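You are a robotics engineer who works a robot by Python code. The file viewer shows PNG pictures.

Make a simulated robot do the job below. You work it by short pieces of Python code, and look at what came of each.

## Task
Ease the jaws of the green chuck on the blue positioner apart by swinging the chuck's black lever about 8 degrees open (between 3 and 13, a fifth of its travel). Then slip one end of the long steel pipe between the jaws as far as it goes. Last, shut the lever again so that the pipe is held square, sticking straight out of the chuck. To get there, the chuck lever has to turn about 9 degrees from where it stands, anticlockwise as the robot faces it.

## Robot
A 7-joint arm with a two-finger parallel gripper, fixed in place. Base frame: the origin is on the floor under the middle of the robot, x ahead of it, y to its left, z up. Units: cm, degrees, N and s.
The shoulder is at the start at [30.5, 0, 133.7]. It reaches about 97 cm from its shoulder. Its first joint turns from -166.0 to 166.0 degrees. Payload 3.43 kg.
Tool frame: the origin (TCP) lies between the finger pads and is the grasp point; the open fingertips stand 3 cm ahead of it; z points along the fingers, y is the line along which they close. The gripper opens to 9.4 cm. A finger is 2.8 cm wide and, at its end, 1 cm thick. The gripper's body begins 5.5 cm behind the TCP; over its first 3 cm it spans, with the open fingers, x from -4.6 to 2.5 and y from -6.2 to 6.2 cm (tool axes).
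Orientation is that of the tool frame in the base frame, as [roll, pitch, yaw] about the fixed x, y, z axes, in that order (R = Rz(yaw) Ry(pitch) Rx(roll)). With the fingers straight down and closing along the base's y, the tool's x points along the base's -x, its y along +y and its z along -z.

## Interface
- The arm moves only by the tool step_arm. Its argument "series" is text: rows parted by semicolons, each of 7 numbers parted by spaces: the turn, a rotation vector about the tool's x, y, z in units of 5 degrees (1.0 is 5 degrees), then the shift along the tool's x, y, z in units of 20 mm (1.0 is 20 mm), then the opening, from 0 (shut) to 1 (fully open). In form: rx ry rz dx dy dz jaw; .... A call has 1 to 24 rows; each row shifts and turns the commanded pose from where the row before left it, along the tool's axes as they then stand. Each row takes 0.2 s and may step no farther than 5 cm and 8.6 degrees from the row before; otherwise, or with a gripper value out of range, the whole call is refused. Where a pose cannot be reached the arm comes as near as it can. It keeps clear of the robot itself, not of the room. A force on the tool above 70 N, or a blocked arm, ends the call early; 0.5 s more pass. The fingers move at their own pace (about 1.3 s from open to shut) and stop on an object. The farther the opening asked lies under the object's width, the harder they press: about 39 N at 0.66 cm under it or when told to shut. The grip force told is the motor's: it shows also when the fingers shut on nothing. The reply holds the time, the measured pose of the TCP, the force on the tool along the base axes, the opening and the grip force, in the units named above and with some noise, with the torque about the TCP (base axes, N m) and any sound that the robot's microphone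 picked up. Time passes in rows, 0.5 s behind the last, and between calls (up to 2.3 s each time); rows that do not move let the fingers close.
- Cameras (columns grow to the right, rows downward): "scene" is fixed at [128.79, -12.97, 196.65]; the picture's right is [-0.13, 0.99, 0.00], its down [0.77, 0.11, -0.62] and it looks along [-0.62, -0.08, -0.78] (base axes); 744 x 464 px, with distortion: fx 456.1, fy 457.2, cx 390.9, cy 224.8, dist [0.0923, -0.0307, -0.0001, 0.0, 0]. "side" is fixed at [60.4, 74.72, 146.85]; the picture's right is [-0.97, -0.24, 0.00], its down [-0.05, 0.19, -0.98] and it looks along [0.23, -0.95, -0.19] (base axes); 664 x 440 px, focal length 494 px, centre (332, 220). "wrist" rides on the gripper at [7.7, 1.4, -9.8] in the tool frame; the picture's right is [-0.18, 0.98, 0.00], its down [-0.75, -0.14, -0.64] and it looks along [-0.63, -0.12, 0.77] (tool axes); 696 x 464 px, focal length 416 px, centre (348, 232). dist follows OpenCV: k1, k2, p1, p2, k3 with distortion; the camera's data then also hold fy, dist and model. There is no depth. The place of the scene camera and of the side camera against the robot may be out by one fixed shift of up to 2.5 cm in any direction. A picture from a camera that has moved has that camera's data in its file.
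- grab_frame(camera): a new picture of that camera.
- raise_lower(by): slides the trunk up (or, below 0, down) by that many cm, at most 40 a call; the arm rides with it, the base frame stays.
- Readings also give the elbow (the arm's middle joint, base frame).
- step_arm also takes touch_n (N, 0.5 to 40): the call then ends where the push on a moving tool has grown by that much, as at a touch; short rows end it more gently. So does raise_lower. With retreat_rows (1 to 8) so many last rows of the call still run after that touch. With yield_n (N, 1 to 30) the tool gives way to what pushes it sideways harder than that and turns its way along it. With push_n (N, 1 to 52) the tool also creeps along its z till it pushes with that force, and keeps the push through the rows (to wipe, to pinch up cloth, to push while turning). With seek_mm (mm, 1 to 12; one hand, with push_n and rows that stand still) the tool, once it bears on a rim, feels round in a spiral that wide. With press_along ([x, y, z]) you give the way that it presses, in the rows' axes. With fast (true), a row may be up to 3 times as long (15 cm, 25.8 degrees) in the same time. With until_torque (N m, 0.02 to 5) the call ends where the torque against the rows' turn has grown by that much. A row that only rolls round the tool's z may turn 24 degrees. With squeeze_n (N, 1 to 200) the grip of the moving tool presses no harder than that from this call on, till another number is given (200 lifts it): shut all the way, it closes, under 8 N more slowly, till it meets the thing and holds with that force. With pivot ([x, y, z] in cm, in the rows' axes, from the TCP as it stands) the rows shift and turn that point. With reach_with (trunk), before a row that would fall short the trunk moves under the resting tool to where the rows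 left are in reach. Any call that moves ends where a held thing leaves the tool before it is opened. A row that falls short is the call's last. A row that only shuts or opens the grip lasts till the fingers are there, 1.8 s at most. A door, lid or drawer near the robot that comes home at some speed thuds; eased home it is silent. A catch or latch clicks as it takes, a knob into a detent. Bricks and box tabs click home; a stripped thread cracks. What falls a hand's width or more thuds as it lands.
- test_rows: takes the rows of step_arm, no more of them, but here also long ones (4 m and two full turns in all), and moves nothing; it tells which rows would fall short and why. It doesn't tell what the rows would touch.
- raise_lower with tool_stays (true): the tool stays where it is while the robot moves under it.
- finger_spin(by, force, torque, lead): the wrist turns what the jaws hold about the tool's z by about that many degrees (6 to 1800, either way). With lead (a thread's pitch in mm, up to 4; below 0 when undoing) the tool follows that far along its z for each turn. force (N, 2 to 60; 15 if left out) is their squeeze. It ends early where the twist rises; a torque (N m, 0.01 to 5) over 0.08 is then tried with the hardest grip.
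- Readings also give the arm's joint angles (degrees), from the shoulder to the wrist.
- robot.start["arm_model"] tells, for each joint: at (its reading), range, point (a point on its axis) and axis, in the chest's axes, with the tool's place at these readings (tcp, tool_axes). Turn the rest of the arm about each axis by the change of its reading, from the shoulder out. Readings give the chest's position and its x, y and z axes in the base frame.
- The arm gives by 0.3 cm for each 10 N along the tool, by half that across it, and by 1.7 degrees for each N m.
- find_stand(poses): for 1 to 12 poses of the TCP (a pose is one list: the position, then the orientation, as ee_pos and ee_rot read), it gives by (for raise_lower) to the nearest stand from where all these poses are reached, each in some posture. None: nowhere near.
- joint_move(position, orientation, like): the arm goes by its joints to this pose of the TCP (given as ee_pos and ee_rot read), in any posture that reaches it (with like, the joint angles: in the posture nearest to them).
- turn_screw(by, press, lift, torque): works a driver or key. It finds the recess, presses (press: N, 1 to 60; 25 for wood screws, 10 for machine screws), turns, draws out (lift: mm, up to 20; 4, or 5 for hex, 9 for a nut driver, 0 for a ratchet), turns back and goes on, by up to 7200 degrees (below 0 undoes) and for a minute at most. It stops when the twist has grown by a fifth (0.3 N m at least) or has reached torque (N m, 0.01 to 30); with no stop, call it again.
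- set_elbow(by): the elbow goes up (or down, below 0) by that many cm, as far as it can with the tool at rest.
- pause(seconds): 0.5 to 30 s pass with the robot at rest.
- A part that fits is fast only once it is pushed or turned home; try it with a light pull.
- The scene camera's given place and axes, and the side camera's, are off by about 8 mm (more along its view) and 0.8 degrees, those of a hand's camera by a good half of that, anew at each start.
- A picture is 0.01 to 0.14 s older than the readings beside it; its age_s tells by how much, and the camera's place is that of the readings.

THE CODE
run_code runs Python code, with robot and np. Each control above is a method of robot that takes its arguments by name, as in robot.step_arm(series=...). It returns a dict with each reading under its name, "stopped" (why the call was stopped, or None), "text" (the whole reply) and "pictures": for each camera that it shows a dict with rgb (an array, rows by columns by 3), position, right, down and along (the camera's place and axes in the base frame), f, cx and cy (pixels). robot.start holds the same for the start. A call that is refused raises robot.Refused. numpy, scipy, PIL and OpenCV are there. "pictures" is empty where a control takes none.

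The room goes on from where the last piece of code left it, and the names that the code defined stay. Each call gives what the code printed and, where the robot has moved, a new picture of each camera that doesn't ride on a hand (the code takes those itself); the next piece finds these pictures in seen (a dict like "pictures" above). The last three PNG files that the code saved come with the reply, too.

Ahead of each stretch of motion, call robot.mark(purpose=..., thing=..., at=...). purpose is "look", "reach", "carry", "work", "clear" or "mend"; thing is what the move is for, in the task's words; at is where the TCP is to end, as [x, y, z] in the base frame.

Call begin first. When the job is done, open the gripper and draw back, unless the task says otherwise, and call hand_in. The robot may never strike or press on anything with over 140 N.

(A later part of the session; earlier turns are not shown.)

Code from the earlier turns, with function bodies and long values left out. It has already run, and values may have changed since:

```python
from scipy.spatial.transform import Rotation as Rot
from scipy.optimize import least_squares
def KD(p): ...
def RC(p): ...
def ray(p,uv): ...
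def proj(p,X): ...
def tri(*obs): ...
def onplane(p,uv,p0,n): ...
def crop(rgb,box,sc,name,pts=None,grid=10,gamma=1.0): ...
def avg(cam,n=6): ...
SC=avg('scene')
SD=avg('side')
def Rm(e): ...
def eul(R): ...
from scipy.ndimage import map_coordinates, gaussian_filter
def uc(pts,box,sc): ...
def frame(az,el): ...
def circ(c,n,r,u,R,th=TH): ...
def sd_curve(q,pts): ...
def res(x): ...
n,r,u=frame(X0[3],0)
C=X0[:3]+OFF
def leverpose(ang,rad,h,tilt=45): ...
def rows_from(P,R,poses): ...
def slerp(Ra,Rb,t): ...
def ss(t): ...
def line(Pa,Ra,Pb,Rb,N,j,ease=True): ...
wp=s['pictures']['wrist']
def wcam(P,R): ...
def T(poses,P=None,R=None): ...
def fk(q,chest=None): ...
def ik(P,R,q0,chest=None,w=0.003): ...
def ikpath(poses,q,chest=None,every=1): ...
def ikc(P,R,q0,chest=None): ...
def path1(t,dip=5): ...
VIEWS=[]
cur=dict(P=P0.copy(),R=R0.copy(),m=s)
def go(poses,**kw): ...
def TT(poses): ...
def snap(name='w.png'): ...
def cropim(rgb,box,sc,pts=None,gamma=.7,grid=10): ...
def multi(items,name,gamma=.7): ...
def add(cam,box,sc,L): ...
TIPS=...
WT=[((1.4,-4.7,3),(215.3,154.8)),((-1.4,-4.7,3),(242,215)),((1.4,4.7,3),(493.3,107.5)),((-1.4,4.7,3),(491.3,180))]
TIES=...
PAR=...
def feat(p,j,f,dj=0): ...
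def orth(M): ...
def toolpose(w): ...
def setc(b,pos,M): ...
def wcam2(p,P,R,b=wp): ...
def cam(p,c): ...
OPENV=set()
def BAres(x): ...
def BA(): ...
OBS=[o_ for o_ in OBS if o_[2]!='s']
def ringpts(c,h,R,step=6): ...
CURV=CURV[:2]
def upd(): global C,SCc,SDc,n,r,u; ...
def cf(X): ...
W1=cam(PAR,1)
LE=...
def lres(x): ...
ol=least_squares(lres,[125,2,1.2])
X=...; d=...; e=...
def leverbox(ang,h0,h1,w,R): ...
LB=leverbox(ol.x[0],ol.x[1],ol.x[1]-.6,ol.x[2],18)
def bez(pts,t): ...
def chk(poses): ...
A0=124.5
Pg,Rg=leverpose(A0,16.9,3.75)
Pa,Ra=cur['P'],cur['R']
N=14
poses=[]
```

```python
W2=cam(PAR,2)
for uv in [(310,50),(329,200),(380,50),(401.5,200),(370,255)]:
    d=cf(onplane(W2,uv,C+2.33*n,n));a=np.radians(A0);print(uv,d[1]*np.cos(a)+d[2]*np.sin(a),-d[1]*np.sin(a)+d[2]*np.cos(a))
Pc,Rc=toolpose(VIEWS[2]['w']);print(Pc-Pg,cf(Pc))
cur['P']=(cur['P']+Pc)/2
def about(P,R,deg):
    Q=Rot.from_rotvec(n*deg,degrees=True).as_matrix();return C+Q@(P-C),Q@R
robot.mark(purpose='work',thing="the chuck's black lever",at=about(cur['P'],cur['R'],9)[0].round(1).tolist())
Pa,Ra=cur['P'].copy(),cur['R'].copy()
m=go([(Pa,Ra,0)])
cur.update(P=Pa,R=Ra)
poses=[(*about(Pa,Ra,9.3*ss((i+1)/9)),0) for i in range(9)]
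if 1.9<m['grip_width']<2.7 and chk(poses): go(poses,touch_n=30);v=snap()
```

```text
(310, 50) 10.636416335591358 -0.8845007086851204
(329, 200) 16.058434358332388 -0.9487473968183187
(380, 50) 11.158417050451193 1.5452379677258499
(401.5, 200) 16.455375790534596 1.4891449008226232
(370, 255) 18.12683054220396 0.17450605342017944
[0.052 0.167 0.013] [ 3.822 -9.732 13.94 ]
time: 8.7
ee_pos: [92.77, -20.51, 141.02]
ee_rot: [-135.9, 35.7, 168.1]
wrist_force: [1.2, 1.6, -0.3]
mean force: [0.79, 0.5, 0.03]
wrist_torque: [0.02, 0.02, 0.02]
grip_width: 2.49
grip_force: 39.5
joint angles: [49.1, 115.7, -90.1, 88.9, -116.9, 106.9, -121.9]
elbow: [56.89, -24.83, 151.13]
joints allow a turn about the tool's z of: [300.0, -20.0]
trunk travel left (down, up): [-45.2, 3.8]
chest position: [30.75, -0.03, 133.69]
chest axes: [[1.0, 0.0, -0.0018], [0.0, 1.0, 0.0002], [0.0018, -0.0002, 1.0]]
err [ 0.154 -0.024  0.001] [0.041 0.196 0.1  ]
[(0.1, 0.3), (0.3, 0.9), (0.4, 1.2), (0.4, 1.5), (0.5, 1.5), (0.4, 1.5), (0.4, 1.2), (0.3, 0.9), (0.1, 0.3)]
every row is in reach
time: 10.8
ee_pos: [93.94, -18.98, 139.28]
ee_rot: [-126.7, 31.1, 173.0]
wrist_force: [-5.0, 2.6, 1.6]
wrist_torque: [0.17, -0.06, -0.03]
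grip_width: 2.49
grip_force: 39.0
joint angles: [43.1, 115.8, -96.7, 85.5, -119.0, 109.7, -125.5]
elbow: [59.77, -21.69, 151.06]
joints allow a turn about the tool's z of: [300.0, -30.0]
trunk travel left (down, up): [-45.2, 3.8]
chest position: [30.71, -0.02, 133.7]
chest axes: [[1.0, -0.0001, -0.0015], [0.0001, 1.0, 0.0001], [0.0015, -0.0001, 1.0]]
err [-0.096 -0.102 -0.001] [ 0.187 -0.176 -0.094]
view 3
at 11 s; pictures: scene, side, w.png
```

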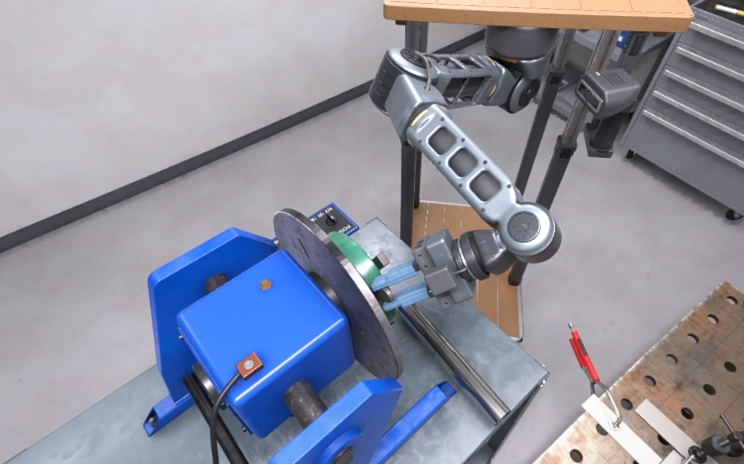

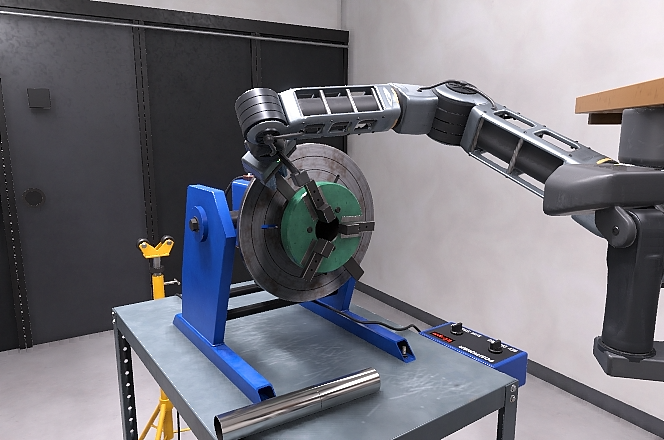

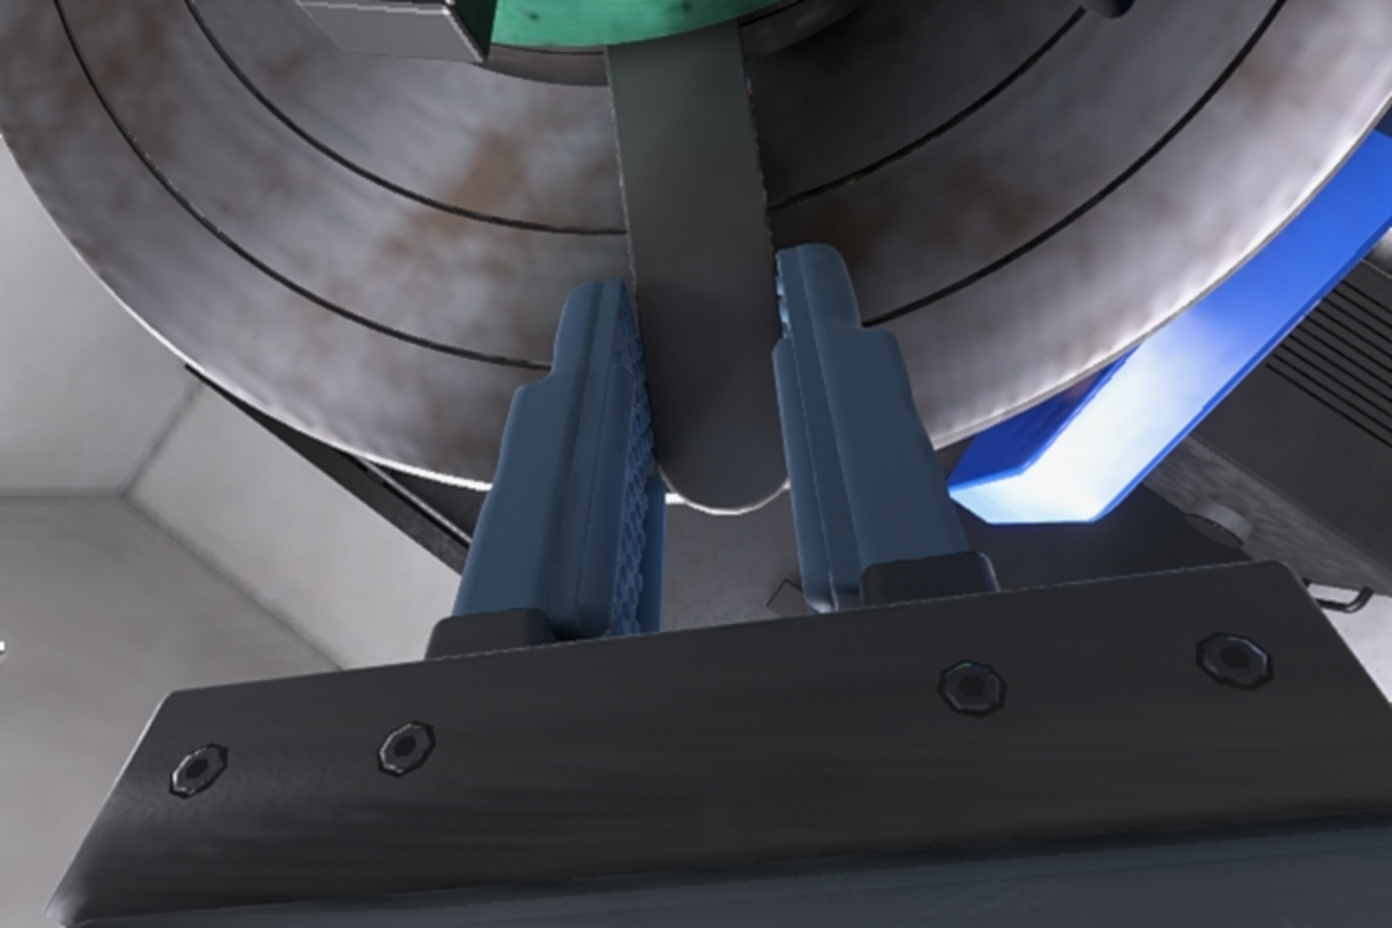

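```python
def blob(rgb,uv,rad=2.5):
    g=rgb.astype(float).mean(2);uv=np.array(uv,float)
    for it in range(4):
        yy,xx=np.mgrid[int(uv[1])-8:int(uv[1])+9,int(uv[0])-8:int(uv[0])+9];d=np.hypot(xx-uv[0],yy-uv[1]);G=g[yy,xx]
        bg=np.median(G[(d>rad-.5)&(d<rad+1)]);w=np.clip(bg*.9-G,0,None)*(d<=rad)
        uv=np.array([(w*xx).sum(),(w*yy).sum()])/w.sum()
    return uv
for j,f in[(1,'h2'),(1,'h1'),(2,'h1'),(2,'h2'),(0,'h2')]:
    rr=[]
    for rgb,dj in((SD['rgb'],0),(VIEWS[3]['sd']['rgb'],.3)):
        d=cf(onplane(SDc,blob(rgb,proj(SDc,feat(PAR,j,f,dj))[0]),C+PAR['hs']*n,n));rr.append((np.hypot(*d[1:]),np.degrees(np.arctan2(d[2],d[1]))))
    print(j,f,np.array(rr[1])-rr[0])
for c in(2,3):
    for R in('R1','R2'):
        pts=ringpts(c,0,PAR[R],3);print(c,R,len(pts))
W3=cam(PAR,3)
for uv in [(307,50),(313,120),(376,50),(386,120)]:
    d=cf(onplane(W3,uv,C+2.33*n,n));print(np.degrees(np.arctan2(d[2],d[1])),np.hypot(*d[1:]))
crop(W2['rgb'],(0,0,696,300),2,'a.png',pts=np.vstack([proj(W2,circ(C,n,r,u,PAR[R],np.radians(np.arange(70,180,2)))) for R in('R1','R2')]),grid=50)
multi([(SD['rgb'],(280,170,385,295),6,None),(VIEWS[3]['sd']['rgb'],(280,170,385,295),6,None)],'b.png')
crop(SD['rgb'],(205,355,395,440),7,'c.png',gamma=.8)
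```

```text
1 h2 [0.276 0.03 ]
1 h1 [0.276 0.358]
2 h1 [0.232 0.112]
2 h2 [0.212 0.281]
0 h2 [ 0.307 -0.038]
2 R1 5
2 R2 1
3 R1 6
3 R2 3
127.68571193384409 10.675924998875864
128.2704816377868 13.238829920293732
140.2738876341494 11.212261258142656
138.9389551584049 13.718476244815726
at 11 s; pictures: a.png, b.png, c.png
```

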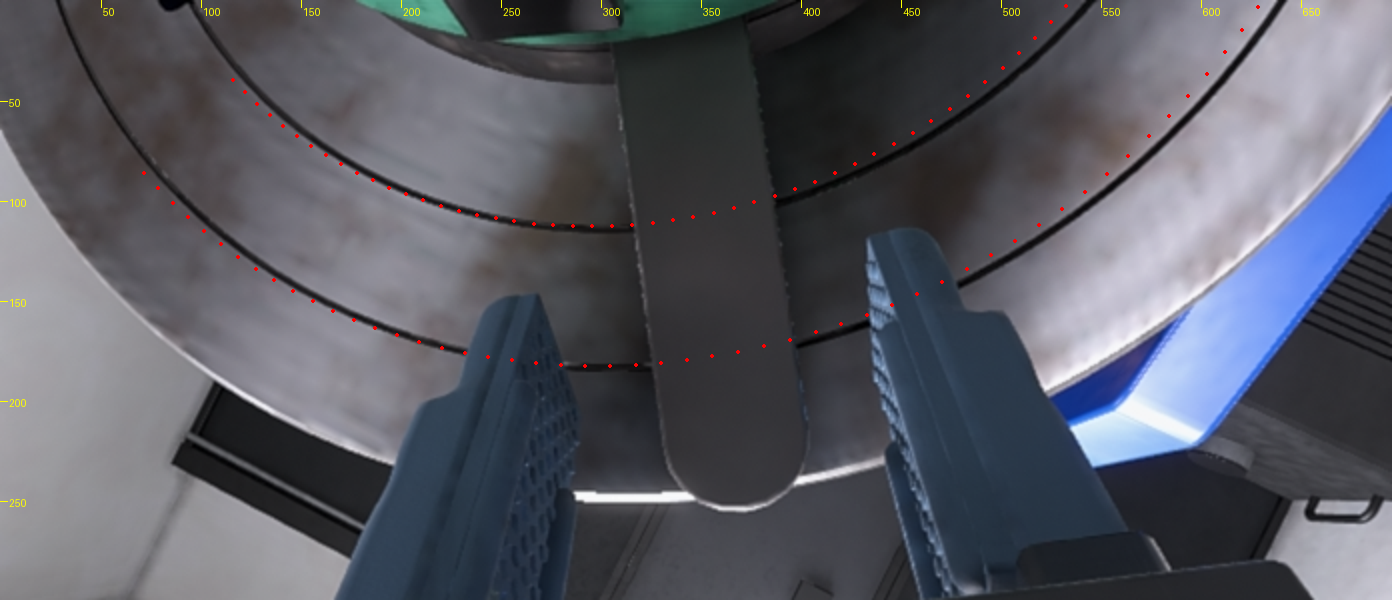

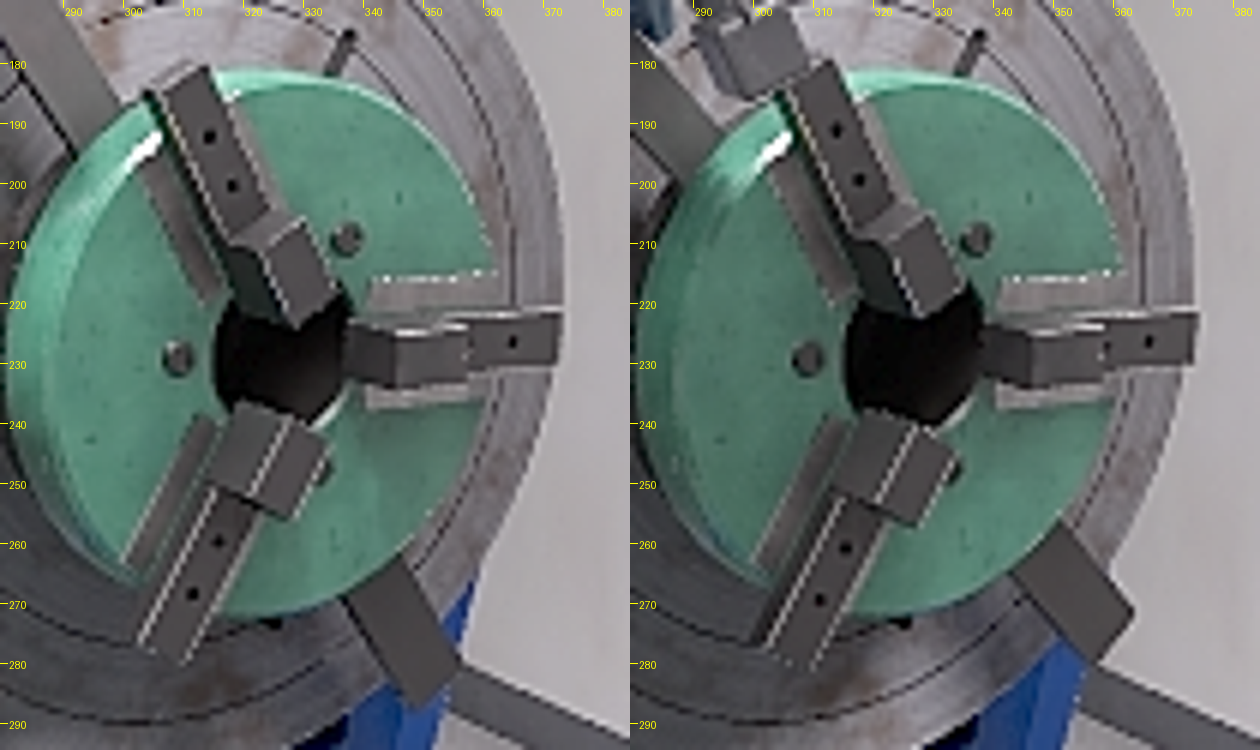

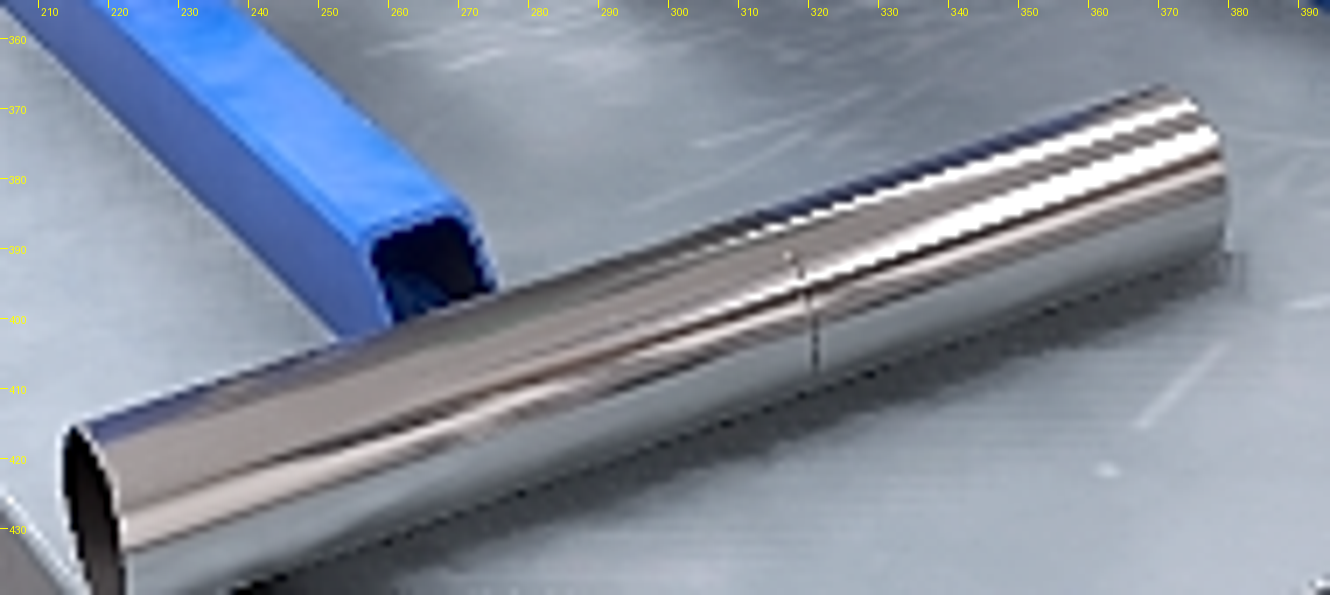

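```python
def ringpts(c,h,R,step=6,k_=1):
    p=PAR;n,r,u=frame(np.radians(p['az']),np.radians(p['el']));c0=np.array([p['cx'],p['cy'],p['cz']]);cm=cam(p,c)
    g=cm['rgb'].astype(float).mean(2);q=proj(cm,circ(c0+h*n,n,r,u,R));out=[]
    if k_>1: g=gaussian_filter(g,1.2)
    for i in range(2,718,step*2):
        if not(8<q[i,0]<g.shape[1]-8 and 8<q[i,1]<g.shape[0]-8): continue
        t=q[i+1]-q[i-1];t/=np.linalg.norm(t);nn=np.array([-t[1],t[0]]);sv=np.arange(-5,5.01,.1)*k_
        pr=np.mean([map_coordinates(g,(q[i]+k*t+np.outer(sv,nn)).T[::-1],order=3,mode='nearest') for k in(-2,-1,0,1,2)],0)
        k=20+np.argmin(pr[20:-20])
        if 20<k<80 and pr[k]<(.85 if k_==1 else .7)*min(pr[k-20],pr[k+20]) and abs(pr[k-20]-pr[k+20])<.15*pr[k+20]: out.append(q[i]+sv[k]*nn)
    return np.array(out)
for c in(2,3):
    for R in('R1','R2'):
        pts=ringpts(c,0,PAR[R],6,3);print(c,R,len(pts));CURV.append((c,pts,'0',R,.7))
def vpose(p,c):
    P,R=toolpose(wp if c is None else VIEWS[c]['w'])
    if c is not None and 'v%d_0'%c in p:
        d=np.array([p['v%d_%d'%(c,k)] for k in range(6)]);v=VIEWS[c]
        P=(P+v['P'])/2+d[:3];R=Rot.from_rotvec(d[3:],degrees=True).as_matrix()@slerp(R,v['R'],.5)
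    return P,R
def cam(p,c):
    if c in('sd','sc'):
        b=SD if c=='sd' else SC;d=np.array([p[c+str(k)] for k in range(6)])
        return setc(b,b['position']+d[:3]+[p['sh0'],p['sh1'],p['sh2']],orth(RC(b))@Rot.from_rotvec(d[3:],degrees=True).as_matrix().T)
    return wcam2(p,*vpose(p,c),VIEWS[c]['w'])
def addview(c):
    for k in range(6): PAR.setdefault('v%d_%d'%(c,k),0.)
for c in range(4): addview(c)
PAR.update(fx=1.4,fz=3.,fy=0.)
def BAres(x):
    p=dict(zip(PAR,x));p['0']=0;cs={c:cam(p,c) for c in ['sd','sc']+[c for c in range(len(VIEWS)) if 'v%d_0'%c in p]};out=[]
    for c,j,f,uv in OBS: out.append((proj(cs[c],feat(p,j,f,p['dj'] if c in OPENV else 0))[0]-uv)/(.3 if f[0]=='h' else .6))
    for c,v,t,uv in TIPS:
        P,R=vpose(p,v);out.append((proj(cs[c],P+R@np.array([t[0],t[1],p['fz']]))[0]-uv)/.8)
    w=wcam2(p,np.zeros(3),np.eye(3))
    for t,uv in WT: out.append((proj(w,[np.sign(t[0])*p['fx'],t[1]+np.sign(t[1])*p['fy'],p['fz']])[0]-uv)/1.5)
    for tie in TIES:
        X,_=tri(*[(cs[c],uv) for c,uv in tie])
        for c,uv in tie: out.append((proj(cs[c],X)[0]-uv)/1.)
    n,r,u=frame(np.radians(p['az']),np.radians(p['el']));c0=np.array([p['cx'],p['cy'],p['cz']])
    for c,pts,h,R,sg in CURV: out.append(sd_curve(proj(cs[c],circ(c0+p[h]*n,n,r,u,p[R])),pts)/sg)
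    for c,a,b in(('w',.3,.35),('sd',.6,.55),('sc',.6,.55)): out.append([p[c+str(k)]/(a if k<3 else b) for k in range(6)])
    out.append([v/(.06 if int(k[-1])<3 else .07) for k,v in p.items() if k[0]=='v'])
    out.append([p['sh%d'%k]/1.5 for k in range(3)]+[(p['dj']-.26)/.1,(p['fx']-1.4)/.05,(p['fz']-3)/.06,p['fy']/.07])
    return np.concatenate(out)
WT+= [((1.4,-2.75,3),(268.7,146)),((1.4,2.75,3),(432.5,118))]
o=BA();upd()
for v in VIEWS: print(toolpose(v['w'])[0]-v['P'])
# pipe
def pipefit(SIL,END,x0,level=True):
    def f(x):
        c=x[:3];a,e1,e2=frame(np.radians(x[3]),np.radians(x[4]));Rr,L=x[5:7];out=[x[4]*10 if level else 0]
        for cm,pts in SIL:
            for uv in pts:
                o_,d=ray(cm,uv);m=np.cross(d,a);m/=np.linalg.norm(m);out.append((abs((c-o_)@m)-Rr)*cm['f']/np.linalg.norm(c-o_))
        for cm,pts,sg in END: out+=list(sd_curve(proj(cm,circ(c+sg*L/2*a,a,e1,e2,Rr)),pts))
        return np.array(out)
    o=least_squares(f,x0,loss='soft_l1');print(o.x,o.fun.round(1));return o.x
W0=cam(PAR,0)
SIL=[(SDc,uc([(90,422),(330,345),(520,286),(800,197),(1140,89),(240,590),(560,481),(800,396),(1180,263)],(205,355),7)),(W0,uc([(70,203),(300,305),(540,417),(680,487),(940,612),(1100,688),(1260,541)],(355,0),5)),(SCc,uc([(165,92),(370,330),(600,585),(745,750),(520,660),(660,828)],(385,285),6))]
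END=[(SDc,uc([(1195,102),(1220,145),(1228,200)],(205,355),7),-1),(SDc,uc([(63,460),(68,520),(100,450),(120,510),(126,570)],(205,355),7),1),(W0,uc([(70,185),(92,125),(122,50)],(355,0),5),-1),(W0,uc([(1288,590),(1265,650),(1215,698)],(355,0),5),1),(SCc,uc([(110,106),(140,86)],(385,285),6),-1),(SCc,uc([(705,797),(735,768)],(385,285),6),1)]
PX=pipefit(SIL,END,[84.8,-7.4,97.5,45,0,2.4,32.4]);print(cf(PX[:3]))
print(tri((SDc,(517.5,380)),(SCc,(376.5,217))))
```

```text
2 R1 14
2 R2 12
3 R1 12
3 R2 13
cx=89.24(0.08) cy=-30.22(0.10) cz=126.94(0.08) az=138.79(0.12) el=0.00(0.15) phi=-2.95(0.19) ri=2.40(0.02) rb=5.48(0.02) ro=11.42(0.03) w=1.09(0.01) ht=9.01(0.04) hs=7.14(0.03) hf=5.91(0.05) r1=7.14(0.02) r2=9.14(0.03) Rp=17.78(0.16) R1=14.98(0.03) R2=12.08(0.03) tp=-1.25(0.10) dj=0.26(0.10) w0=0.11(0.05) w1=-0.30(0.05) w2=-0.19(0.09) w3=0.10(0.19) w4=-0.33(0.13) w5=-0.04(0.12) sd0=-0.15(0.45) sd1=-0.07(0.47) sd2=0.35(0.49) sd3=-0.21(0.21) sd4=-0.08(0.13) sd5=-0.39(0.16) sc0=0.17(0.45) sc1=-0.14(0.47) sc2=-0.18(0.48) sc3=-0.53(0.29) sc4=0.35(0.20) sc5=-0.24(0.16) sh0=0.09(0.45) sh1=-1.61(0.48) sh2=1.07(0.51) v0_0=0.03(0.05) v0_1=-0.05(0.05) v0_2=-0.05(0.05) v0_3=-0.01(0.06) v0_4=0.00(0.06) v0_5=-0.02(0.06) v1_0=0.01(0.04) v1_1=0.02(0.04) v1_2=0.02(0.04) v1_3=0.01(0.06) v1_4=-0.02(0.06) v1_5=0.03(0.06) v2_0=-0.04(0.04) v2_1=-0.00(0.04) v2_2=-0.01(0.04) v2_3=-0.00(0.07) v2_4=0.01(0.07) v2_5=-0.00(0.07) v3_0=0.00(0.04) v3_1=0.02(0.05) v3_2=0.01(0.04) v3_3=-0.00(0.07) v3_4=-0.00(0.07) v3_5=-0.01(0.07) fx=1.39(0.03) fz=2.99(0.06) fy=0.06(0.03) rms 0.6129013864231857
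[ 0.018  0.015 -0.102]
[-0.066  0.025  0.005]
[ 0.172  0.168 -0.223]
[0.095 0.091 0.001]
[85.193 -7.956 97.384 44.903 -0.005  2.341 32.713] [-0.1  0.1  0.4  0.4  0.7  1.1  0.6  0.7  0.4  0.1  0.  -0.8 -0.8 -0.1
  0.4  0.6  0.4 -0.3 -1.3 -1.1 -1.3 -2.1 -1.7  0.6  0.3 -0.4  0.2  0.2
  0.3  0.3 -0.2 -0.2 -0.1 -0.1  0.2 -0.3  0.3 -0.3 -0.1 -0.2 -0.1]
[ 17.711 -14.082 -29.556]
(array([ 44.19 , -31.026,  94.703]), [0.02, 0.02])
at 11 s; pictures: none, as the robot has not moved
```

```python
a=frame(np.radians(PX[3]),0)[0];zd=np.array([0,0,-1.])
Rpick=np.column_stack([a,np.cross(zd,a),zd]);Ppick=np.array([PX[0],PX[1],98.55])
Pa,Ra=vpose(PAR,3);cur.update(P=Pa,R=Ra)
Ppre=Ppick+[0,0,8]
poses=[(Pa,Ra,.58)];N=21
for i in range(N):
    s_=(i+1)/N;t=ss(s_)
    poses.append((bez([Pa,Pa+15*n-1.5*r+1.5*u,Ppre+[0,0,22],Ppre],t),slerp(Ra,Rpick,.5*ss((s_-.12)/.88)+.5*np.clip((s_-.12)/.88,0,1)),.58 if s_<.35 else .9))
print([cf(p).round(1).tolist() for p,R,j in poses])
qq=ikpath(poses,np.array(cur['m']['joint angles']),every=3)
ok=chk(poses)
```

```text
[[3.9, -11.6, 12.4], [4.2, -11.7, 12.4], [5.0, -11.7, 12.4], [6.2, -11.9, 12.5], [7.7, -12.0, 12.4], [9.4, -12.2, 12.2], [11.0, -12.5, 11.7], [12.6, -12.7, 10.8], [14.0, -12.9, 9.6], [15.1, -13.1, 8.0], [16.0, -13.3, 6.0], [16.7, -13.5, 3.5], [17.2, -13.7, 0.8], [17.5, -13.8, -2.2], [17.6, -13.9, -5.3], [17.7, -14.0, -8.5], [17.7, -14.0, -11.6], [17.7, -14.1, -14.4], [17.7, -14.1, -16.8], [17.7, -14.1, -18.7], [17.7, -14.1, -20.0], [17.7, -14.1, -20.4]]
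0 [ 94.  -18.9 139.3] [  43.  116.  -97.   85. -119.  110. -126.] 0.0 elb [ 60. -22. 151.] wr [ 90.  -2. 150.]
3 [ 92.4 -17.2 139.4] [  43.  116.  -96.   88. -117.  113. -122.] 0.0 elb [ 60. -22. 151.] wr [ 88.  -0. 150.]
6 [ 89.2 -13.6 138.6] [  40.  120.  -99.   89. -102.  115. -102.] 0.0 elb [ 60. -20. 154.] wr [ 88.   3. 151.]
9 [ 86.5 -10.4 134.9] [  39.  120. -101.   89.  -88.  115.  -77.] 0.0 elb [ 60. -19. 153.] wr [ 88.   4. 150.]
12 [ 85.3  -8.6 127.7] [ 41. 113. -99.  91. -81. 110. -50.] 0.0 elb [ 61. -21. 149.] wr [ 89.   2. 145.]
15 [ 85.1  -8.  118.5] [  45.  105. -100.   93.  -81.   98.  -28.] 0.0 elb [ 61. -25. 143.] wr [ 88.  -2. 138.]
18 [ 85.2  -8.  110.1] [  49.   96. -101.   96.  -86.   86.  -11.] 0.0 elb [ 60. -28. 137.] wr [ 87.  -6. 130.]
21 [ 85.2  -8.  106.6] [  53.   92. -101.   98.  -90.   78.    0.] 0.0 elb [ 58. -30. 134.] wr [ 85.  -8. 127.]
[(0.0, 0.0), (0.3, 0.0), (0.8, 0.0), (1.2, 1.7), (1.5, 4.3), (1.7, 5.2), (1.7, 6.0), (1.8, 6.6), (1.9, 7.2), (2.0, 7.6), (2.2, 7.9), (2.5, 8.2), (2.8, 8.2), (3.0, 8.2), (3.1, 8.1), (3.2, 7.8), (3.1, 7.4), (2.8, 6.9), (2.4, 6.3), (1.9, 5.6), (1.2, 4.8), (0.4, 3.8)]
would fall short: row 6, 7, 8, 9, 10, 11 (row 6: the arm would meet the robot's body; short by 0.4 cm and 1.0 degrees; another posture of the arm reaches the last pose; with reach_with the robot looks for a place from which the rows are in reach)
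at 11 s; pictures: scene, side
```

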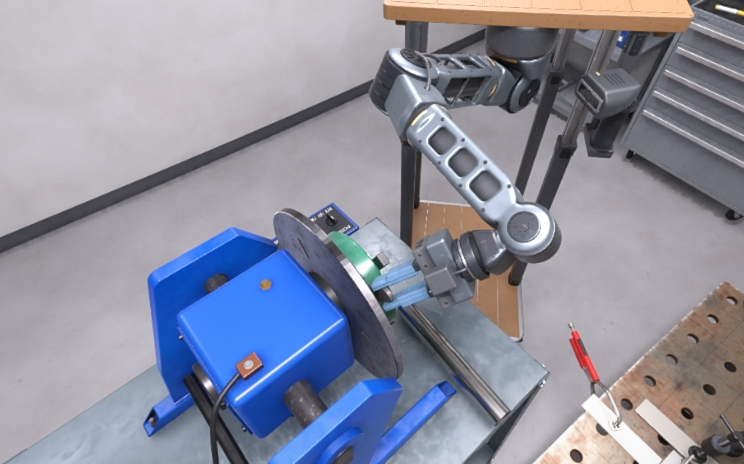

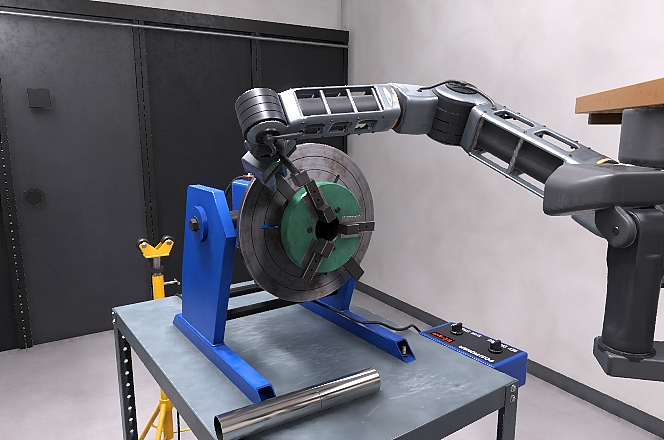

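```python
def boxpts(lo,hi,st=.7):
    g=[np.linspace(l,h,max(2,int((h-l)/st)+2)) for l,h in zip(lo,hi)];return np.array(np.meshgrid(*g)).reshape(3,-1).T
def handpts(j):
    g=j*4.7
    th=np.linspace(0,6.28,24);wr=np.array([[5*np.cos(t),5*np.sin(t),z] for t in th for z in np.arange(-26,-8,1.5)])
    return np.vstack([boxpts((-1.4,g,-5.5),(1.4,g+1.3,3)),boxpts((-1.4,-g-1.3,-5.5),(1.4,-g,3)),boxpts((-4.6,-6.2,-10),(2.5,6.2,-5.5),1.2),boxpts((5.5,-1,-13),(11,4,-8),1.2),wr])
def sdbox(Q,lo,hi):
    d=np.maximum(np.array(lo)-Q,Q-np.array(hi));return np.linalg.norm(np.maximum(d,0),axis=1)+np.minimum(d.max(1),0)
def clear(X,lev,pipe=False):
    d=X-C;h=d@n;x=d@r;y=d@u;rad=np.hypot(x,y);Q=np.c_[rad,h]
    def loc(a): a=np.radians(a);return np.c_[x*np.cos(a)+y*np.sin(a),-x*np.sin(a)+y*np.cos(a),h]
    D=[sdbox(Q,(-20,-1.3),(17.8,0)),sdbox(Q,(-20,0),(10,5.9)),sdbox(loc(lev),(0,-1.25,1.6),(18,1.25,2.35)),sdbox(loc(lev+177),(0,-1.4,1.3),(18.5,1.4,2))]
    for j in range(3): L=loc(PAR['phi']+120*j);D+=[sdbox(L,(2.6,-1.1,5.9),(11.7,1.1,7.2)),sdbox(L,(2.6,-1.1,5.9),(5.8,1.1,9))]
    if pipe: D.append(sdbox(Q,(-5,0),(2.5,34)))
    return np.min(D)
def clr(poses,lev,pipe=False): print('clear',[round(float(clear(handpts(j)@R.T+p,lev,pipe)),1) for p,R,j in poses])
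def swingtwist(Ra,Rb,ts,tt):
    za,zb=Ra[:,2],Rb[:,2];ax=np.cross(za,zb);an=np.arctan2(np.linalg.norm(ax),za@zb);ax/=max(np.linalg.norm(ax),1e-9)
    tw=Rot.from_matrix((Rot.from_rotvec(ax*an).as_matrix()@Ra).T@Rb).as_rotvec()
    return Rot.from_rotvec(ax*an*ts).as_matrix()@Ra@Rot.from_rotvec(tw*tt).as_matrix()
poses=[(Pa,Ra,.58)];N=22
for i in range(N):
    s_=(i+1)/N;t=ss(s_);k=np.clip((s_-.14)/.86,0,1)
    poses.append((bez([Pa,Pa+15*n-1*r-2*u,Ppre+[0,0,17],Ppre],t),swingtwist(Ra,Rpick,np.sin(np.pi/2*np.clip((s_-.1)/.7,0,1)),.5*ss(k)+.5*k),.58 if s_<.45 else .9))
clr(poses,133.8)
ok=chk(poses)
```

```text
clear [0.7, 1.0, 1.5, 1.2, 1.4, 1.1, 1.6, 3.3, 5.3, 6.3, 7.4, 8.3, 8.0, 7.2, 6.3, 5.7, 5.2, 5.1, 5.1, 4.9, 4.8, 4.9, 5.1]
[(0.0, 0.0), (0.3, 0.0), (0.8, 0.0), (1.2, 4.8), (1.5, 6.7), (1.7, 7.2), (1.8, 7.5), (1.9, 7.8), (2.0, 8.0), (2.1, 8.2), (2.2, 8.2), (2.4, 8.2), (2.5, 8.2), (2.6, 8.0), (2.7, 7.8), (2.7, 7.5), (2.6, 7.1), (2.4, 6.7), (2.2, 6.2), (1.8, 5.6), (1.4, 5.0), (0.9, 4.3), (0.3, 3.4)]
every row is in reach
at 11 s; pictures: scene, side
```

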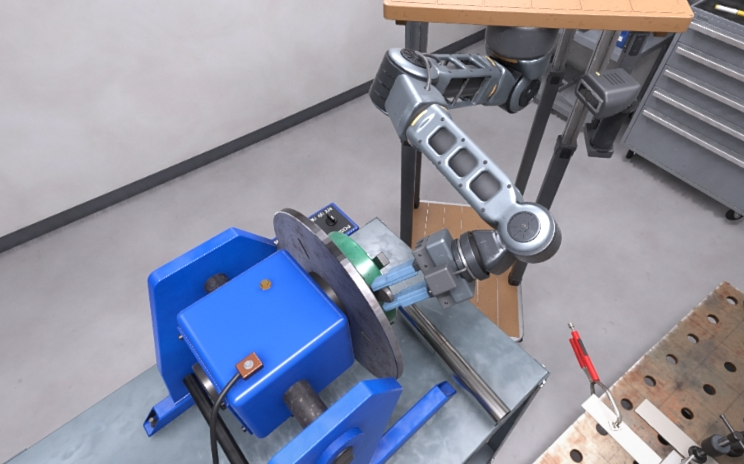

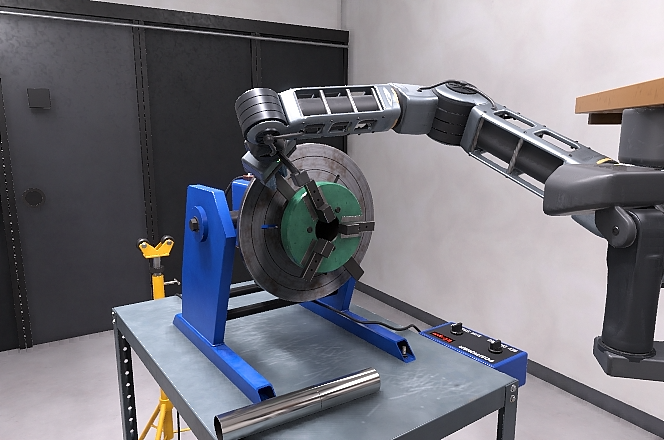

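```python
poses=[];N=23
for i in range(N):
    s_=(i+1)/N;t=ss(s_);k=np.clip((s_-.15)/.85,0,1)
    poses.append((bez([Pa,Pa+17*n-3*r-1.5*u,Ppre+[0,0,16],Ppre],t),swingtwist(Ra,Rpick,np.sin(np.pi/2*np.clip((s_-.1)/.7,0,1)),.5*ss(k)+.5*k),.5 if s_<.45 else .9))
clr(poses,133.8)
if chk(poses):
    robot.mark(purpose='clear',thing="the chuck's black lever",at=Pa.round(1).tolist())
    go([(Pa,Ra,.5)]);cur.update(P=(Pa+cur['P'])/2,R=slerp(Ra,cur['R'],.5))
    robot.mark(purpose='reach',thing="the long steel pipe",at=Ppick.round(1).tolist())
    go(poses);v=snap()
```

```text
clear [1.0, 1.0, 0.9, 1.8, 2.0, 2.7, 4.0, 6.0, 7.2, 8.2, 8.8, 9.2, 8.5, 7.5, 6.6, 5.9, 5.4, 5.3, 5.1, 4.9, 4.8, 4.9, 5.1]
[(0.3, 0.0), (0.8, 0.0), (1.2, 4.0), (1.5, 6.0), (1.7, 6.8), (1.8, 7.1), (1.9, 7.4), (2.0, 7.6), (2.0, 7.8), (2.1, 7.9), (2.3, 7.9), (2.4, 7.9), (2.5, 7.8), (2.6, 7.6), (2.6, 7.4), (2.5, 7.1), (2.4, 6.8), (2.2, 6.4), (1.9, 5.9), (1.6, 5.4), (1.2, 4.8), (0.8, 4.1), (0.3, 3.3)]
every row is in reach
time: 12.4
ee_pos: [93.91, -18.99, 139.3]
ee_rot: [-126.7, 31.0, 173.0]
wrist_force: [0.5, 0.2, 0.1]
mean force: [-1.17, 0.97, -0.25]
wrist_torque: [0.0, -0.01, 0.01]
grip_width: 4.68
grip_force: 0.0
joint angles: [43.2, 115.8, -96.7, 85.6, -118.9, 109.7, -125.5]
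elbow: [59.62, -22.2, 151.05]
joints allow a turn about the tool's z of: [300.0, -20.0]
trunk travel left (down, up): [-45.2, 3.8]
chest position: [30.73, -0.03, 133.7]
chest axes: [[1.0, 0.0, -0.0016], [0.0, 1.0, 0.0002], [0.0016, -0.0002, 1.0]]
err [-0.082 -0.072  0.008] [-0.036  0.087  0.004]
time: 17.5
ee_pos: [85.07, -8.29, 106.52]
ee_rot: [179.9, 0.1, 45.1]
wrist_force: [0.5, 0.7, -0.2]
wrist_torque: [0.04, 0.0, 0.0]
grip_width: 8.49
grip_force: 0.2
joint angles: [54.6, 84.6, -94.1, 98.9, -96.1, 86.9, -0.6]
elbow: [57.02, -30.46, 129.87]
joints allow a turn about the tool's z of: [180.0, -170.0]
trunk travel left (down, up): [-45.2, 3.8]
chest position: [30.72, -0.05, 133.71]
chest axes: [[1.0, 0.0, -0.0016], [0.0, 1.0, 0.0004], [0.0016, -0.0004, 1.0]]
err [-0.123 -0.334 -0.03 ] [-0.141 -0.     0.197]
view 4
at 17 s; pictures: scene, side, w.png
```

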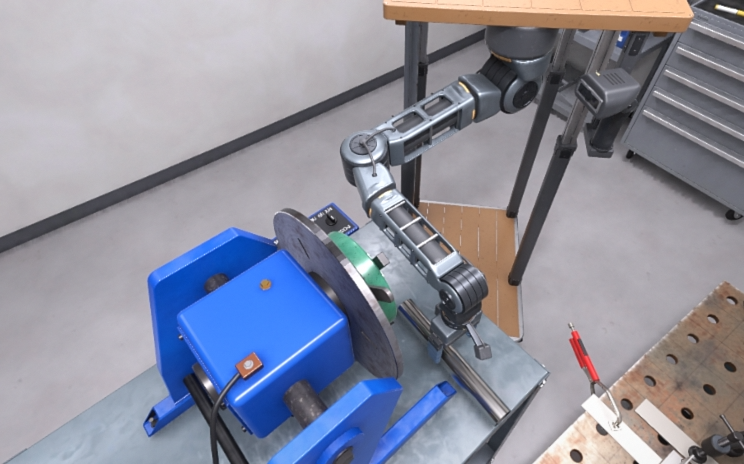

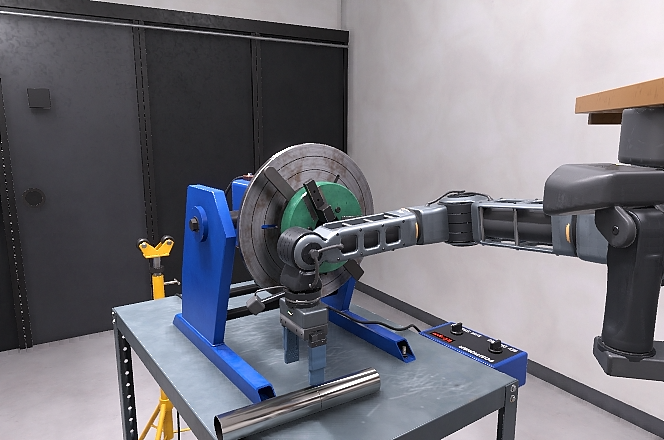

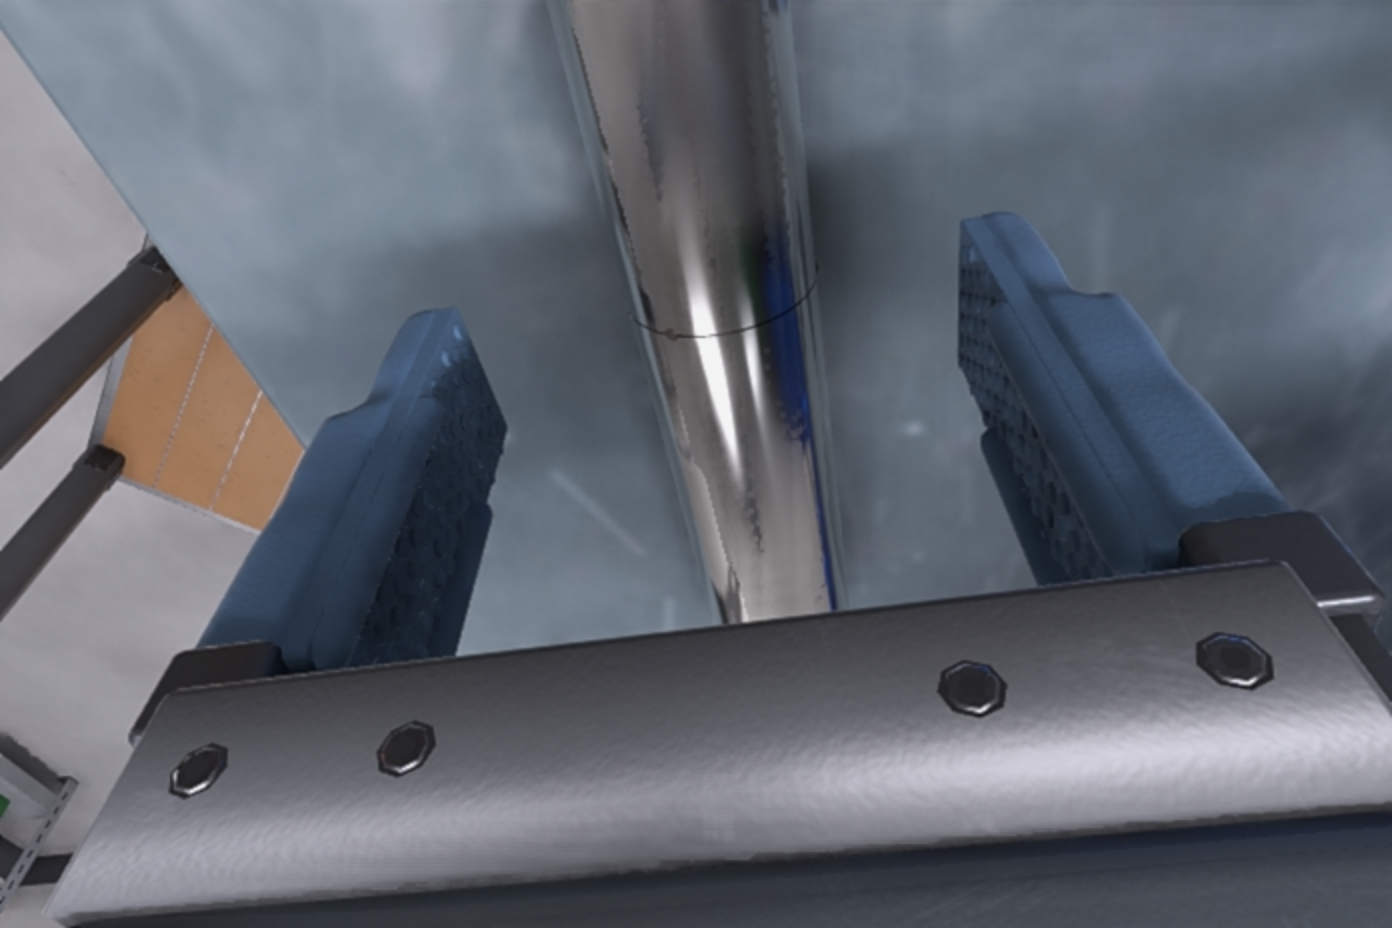

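```python
addview(4);W4=cam(PAR,4)
SIL4=SIL+[(W4,uc([(549,10),(590,165),(630,320),(670,470),(706,610),(792,10),(807,160),(818,270),(832,430),(847,595)],(0,0),2))]
PX=pipefit(SIL4,END,PX)
def pipepts(x,L=None):
    a,e1,e2=frame(np.radians(x[3]),np.radians(x[4]));return a,e1,e2
def silpts(cm,c,a,Rr,L,N=20):
    out=[];d=c-cm['position'];d-=a*(d@a);D=np.linalg.norm(d);d/=D;m=np.cross(d,a)
    for sg in(-1,1):
        off=Rr*(-d*Rr/D+sg*m*np.sqrt(1-(Rr/D)**2));out+=[c+off+a*t for t in np.linspace(-L/2,L/2,N)]
    return proj(cm,out)
a=pipepts(PX)[0]
crop(W4['rgb'],(250,0,450,320),3.5,'a.png',pts=silpts(W4,PX[:3],a,PX[5],PX[6]),grid=20)
P4,R4=vpose(PAR,4);print(R4.T@(PX[:3]-P4))
tp=np.array([[x,y,3] for x in(-1.4,1.4) for y in(-5.3,-4.3,4.3,5.3)])@R4.T+P4
crop(VIEWS[4]['sd']['rgb'],(265,320,345,400),10,'b.png',pts=proj(SDc,tp))
```

```text
[85.214 -7.978 97.318 44.747 -0.024  2.434 32.69 ] [-0.2 -0.3  0.1  0.1  0.4  0.9  0.   0.1 -0.3 -0.6 -0.3 -1.3 -1.4 -0.8
 -0.4 -0.3  0.1 -0.6 -1.5 -1.1 -1.3 -2.8 -2.5 -0.  -0.1  0.3  0.1  0.7
 -0.   0.4  0.8  0.3  0.   0.5  0.2 -0.6 -0.   0.   0.2  0.2 -0.3 -0.1
 -0.1 -0.2  0.2 -0.4  0.4 -0.3 -0.2 -0.3 -0.1]
[ 0.28  -0.112  9.191]
at 17 s; pictures: a.png, b.png
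```

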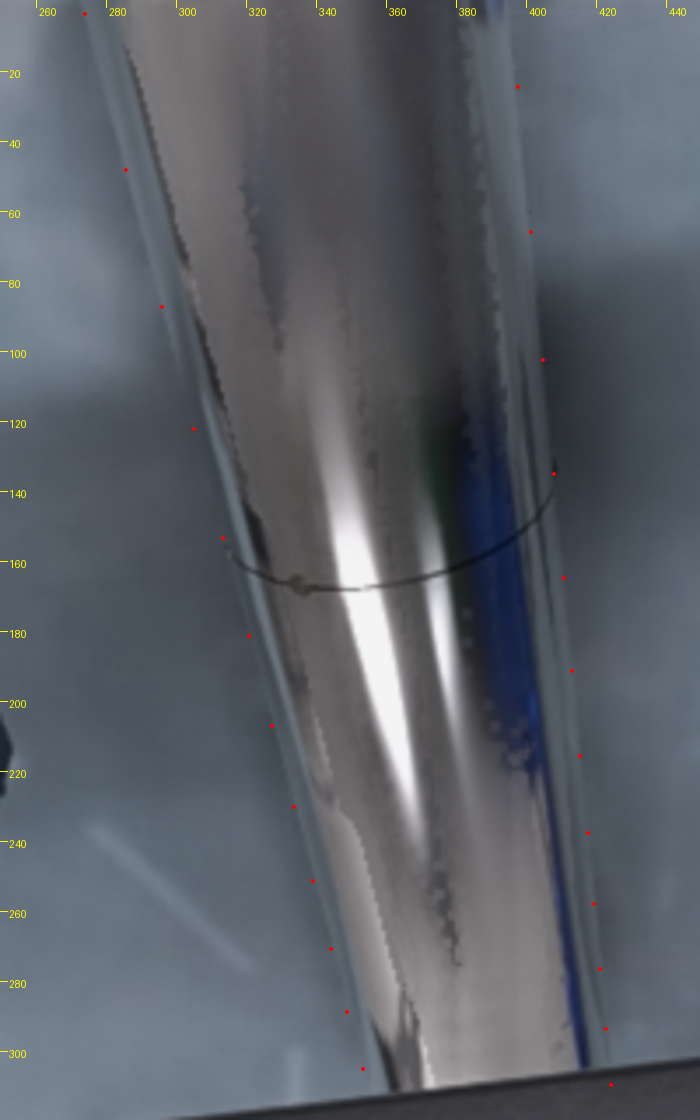

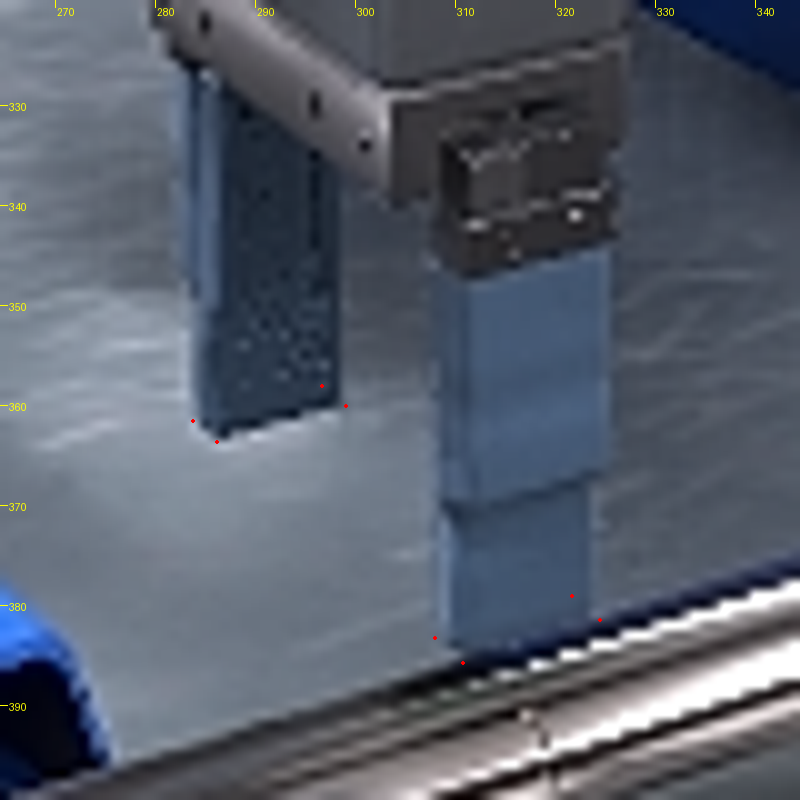

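```python
a=frame(np.radians(PX[3]),0)[0]
Rpick=np.column_stack([a,np.cross(zd,a),zd]);Ppick=np.array([PX[0],PX[1],98.4])
cur.update(P=P4,R=R4)
poses=line(P4,R4,Ppick,Rpick,7,.85)+[(Ppick,Rpick,0)]
clr(poses,133.8)
robot.mark(purpose='reach',thing="the long steel pipe",at=Ppick.round(1).tolist())
if chk(poses): go(poses);v=snap()
```

```text
clear [5.1, 5.6, 6.5, 7.4, 7.5, 7.5, 7.6, 7.6]
[(0.4, 0.0), (1.2, 0.1), (1.6, 0.1), (1.7, 0.1), (1.6, 0.1), (1.2, 0.1), (0.4, 0.0), (0.0, 0.0)]
every row is in reach
time: 20.6
ee_pos: [85.31, -7.94, 98.54]
ee_rot: [180.0, 0.1, 44.8]
wrist_force: [-0.5, -2.4, 2.2]
wrist_torque: [-0.01, -0.01, 0.0]
grip_width: 4.94
grip_force: 39.0
joint angles: [53.7, 79.0, -100.0, 95.5, -102.1, 81.3, -1.1]
elbow: [57.07, -29.66, 125.39]
joints allow a turn about the tool's z of: [190.0, -170.0]
trunk travel left (down, up): [-45.2, 3.8]
chest position: [30.72, -0.06, 133.71]
chest axes: [[1.0, 0.0, -0.0015], [0.0, 1.0, 0.0004], [0.0015, -0.0004, 1.0]]
err [0.096 0.038 0.14 ] [-0.07   0.071  0.053]
view 5
at 21 s; pictures: scene, side, w.png
```

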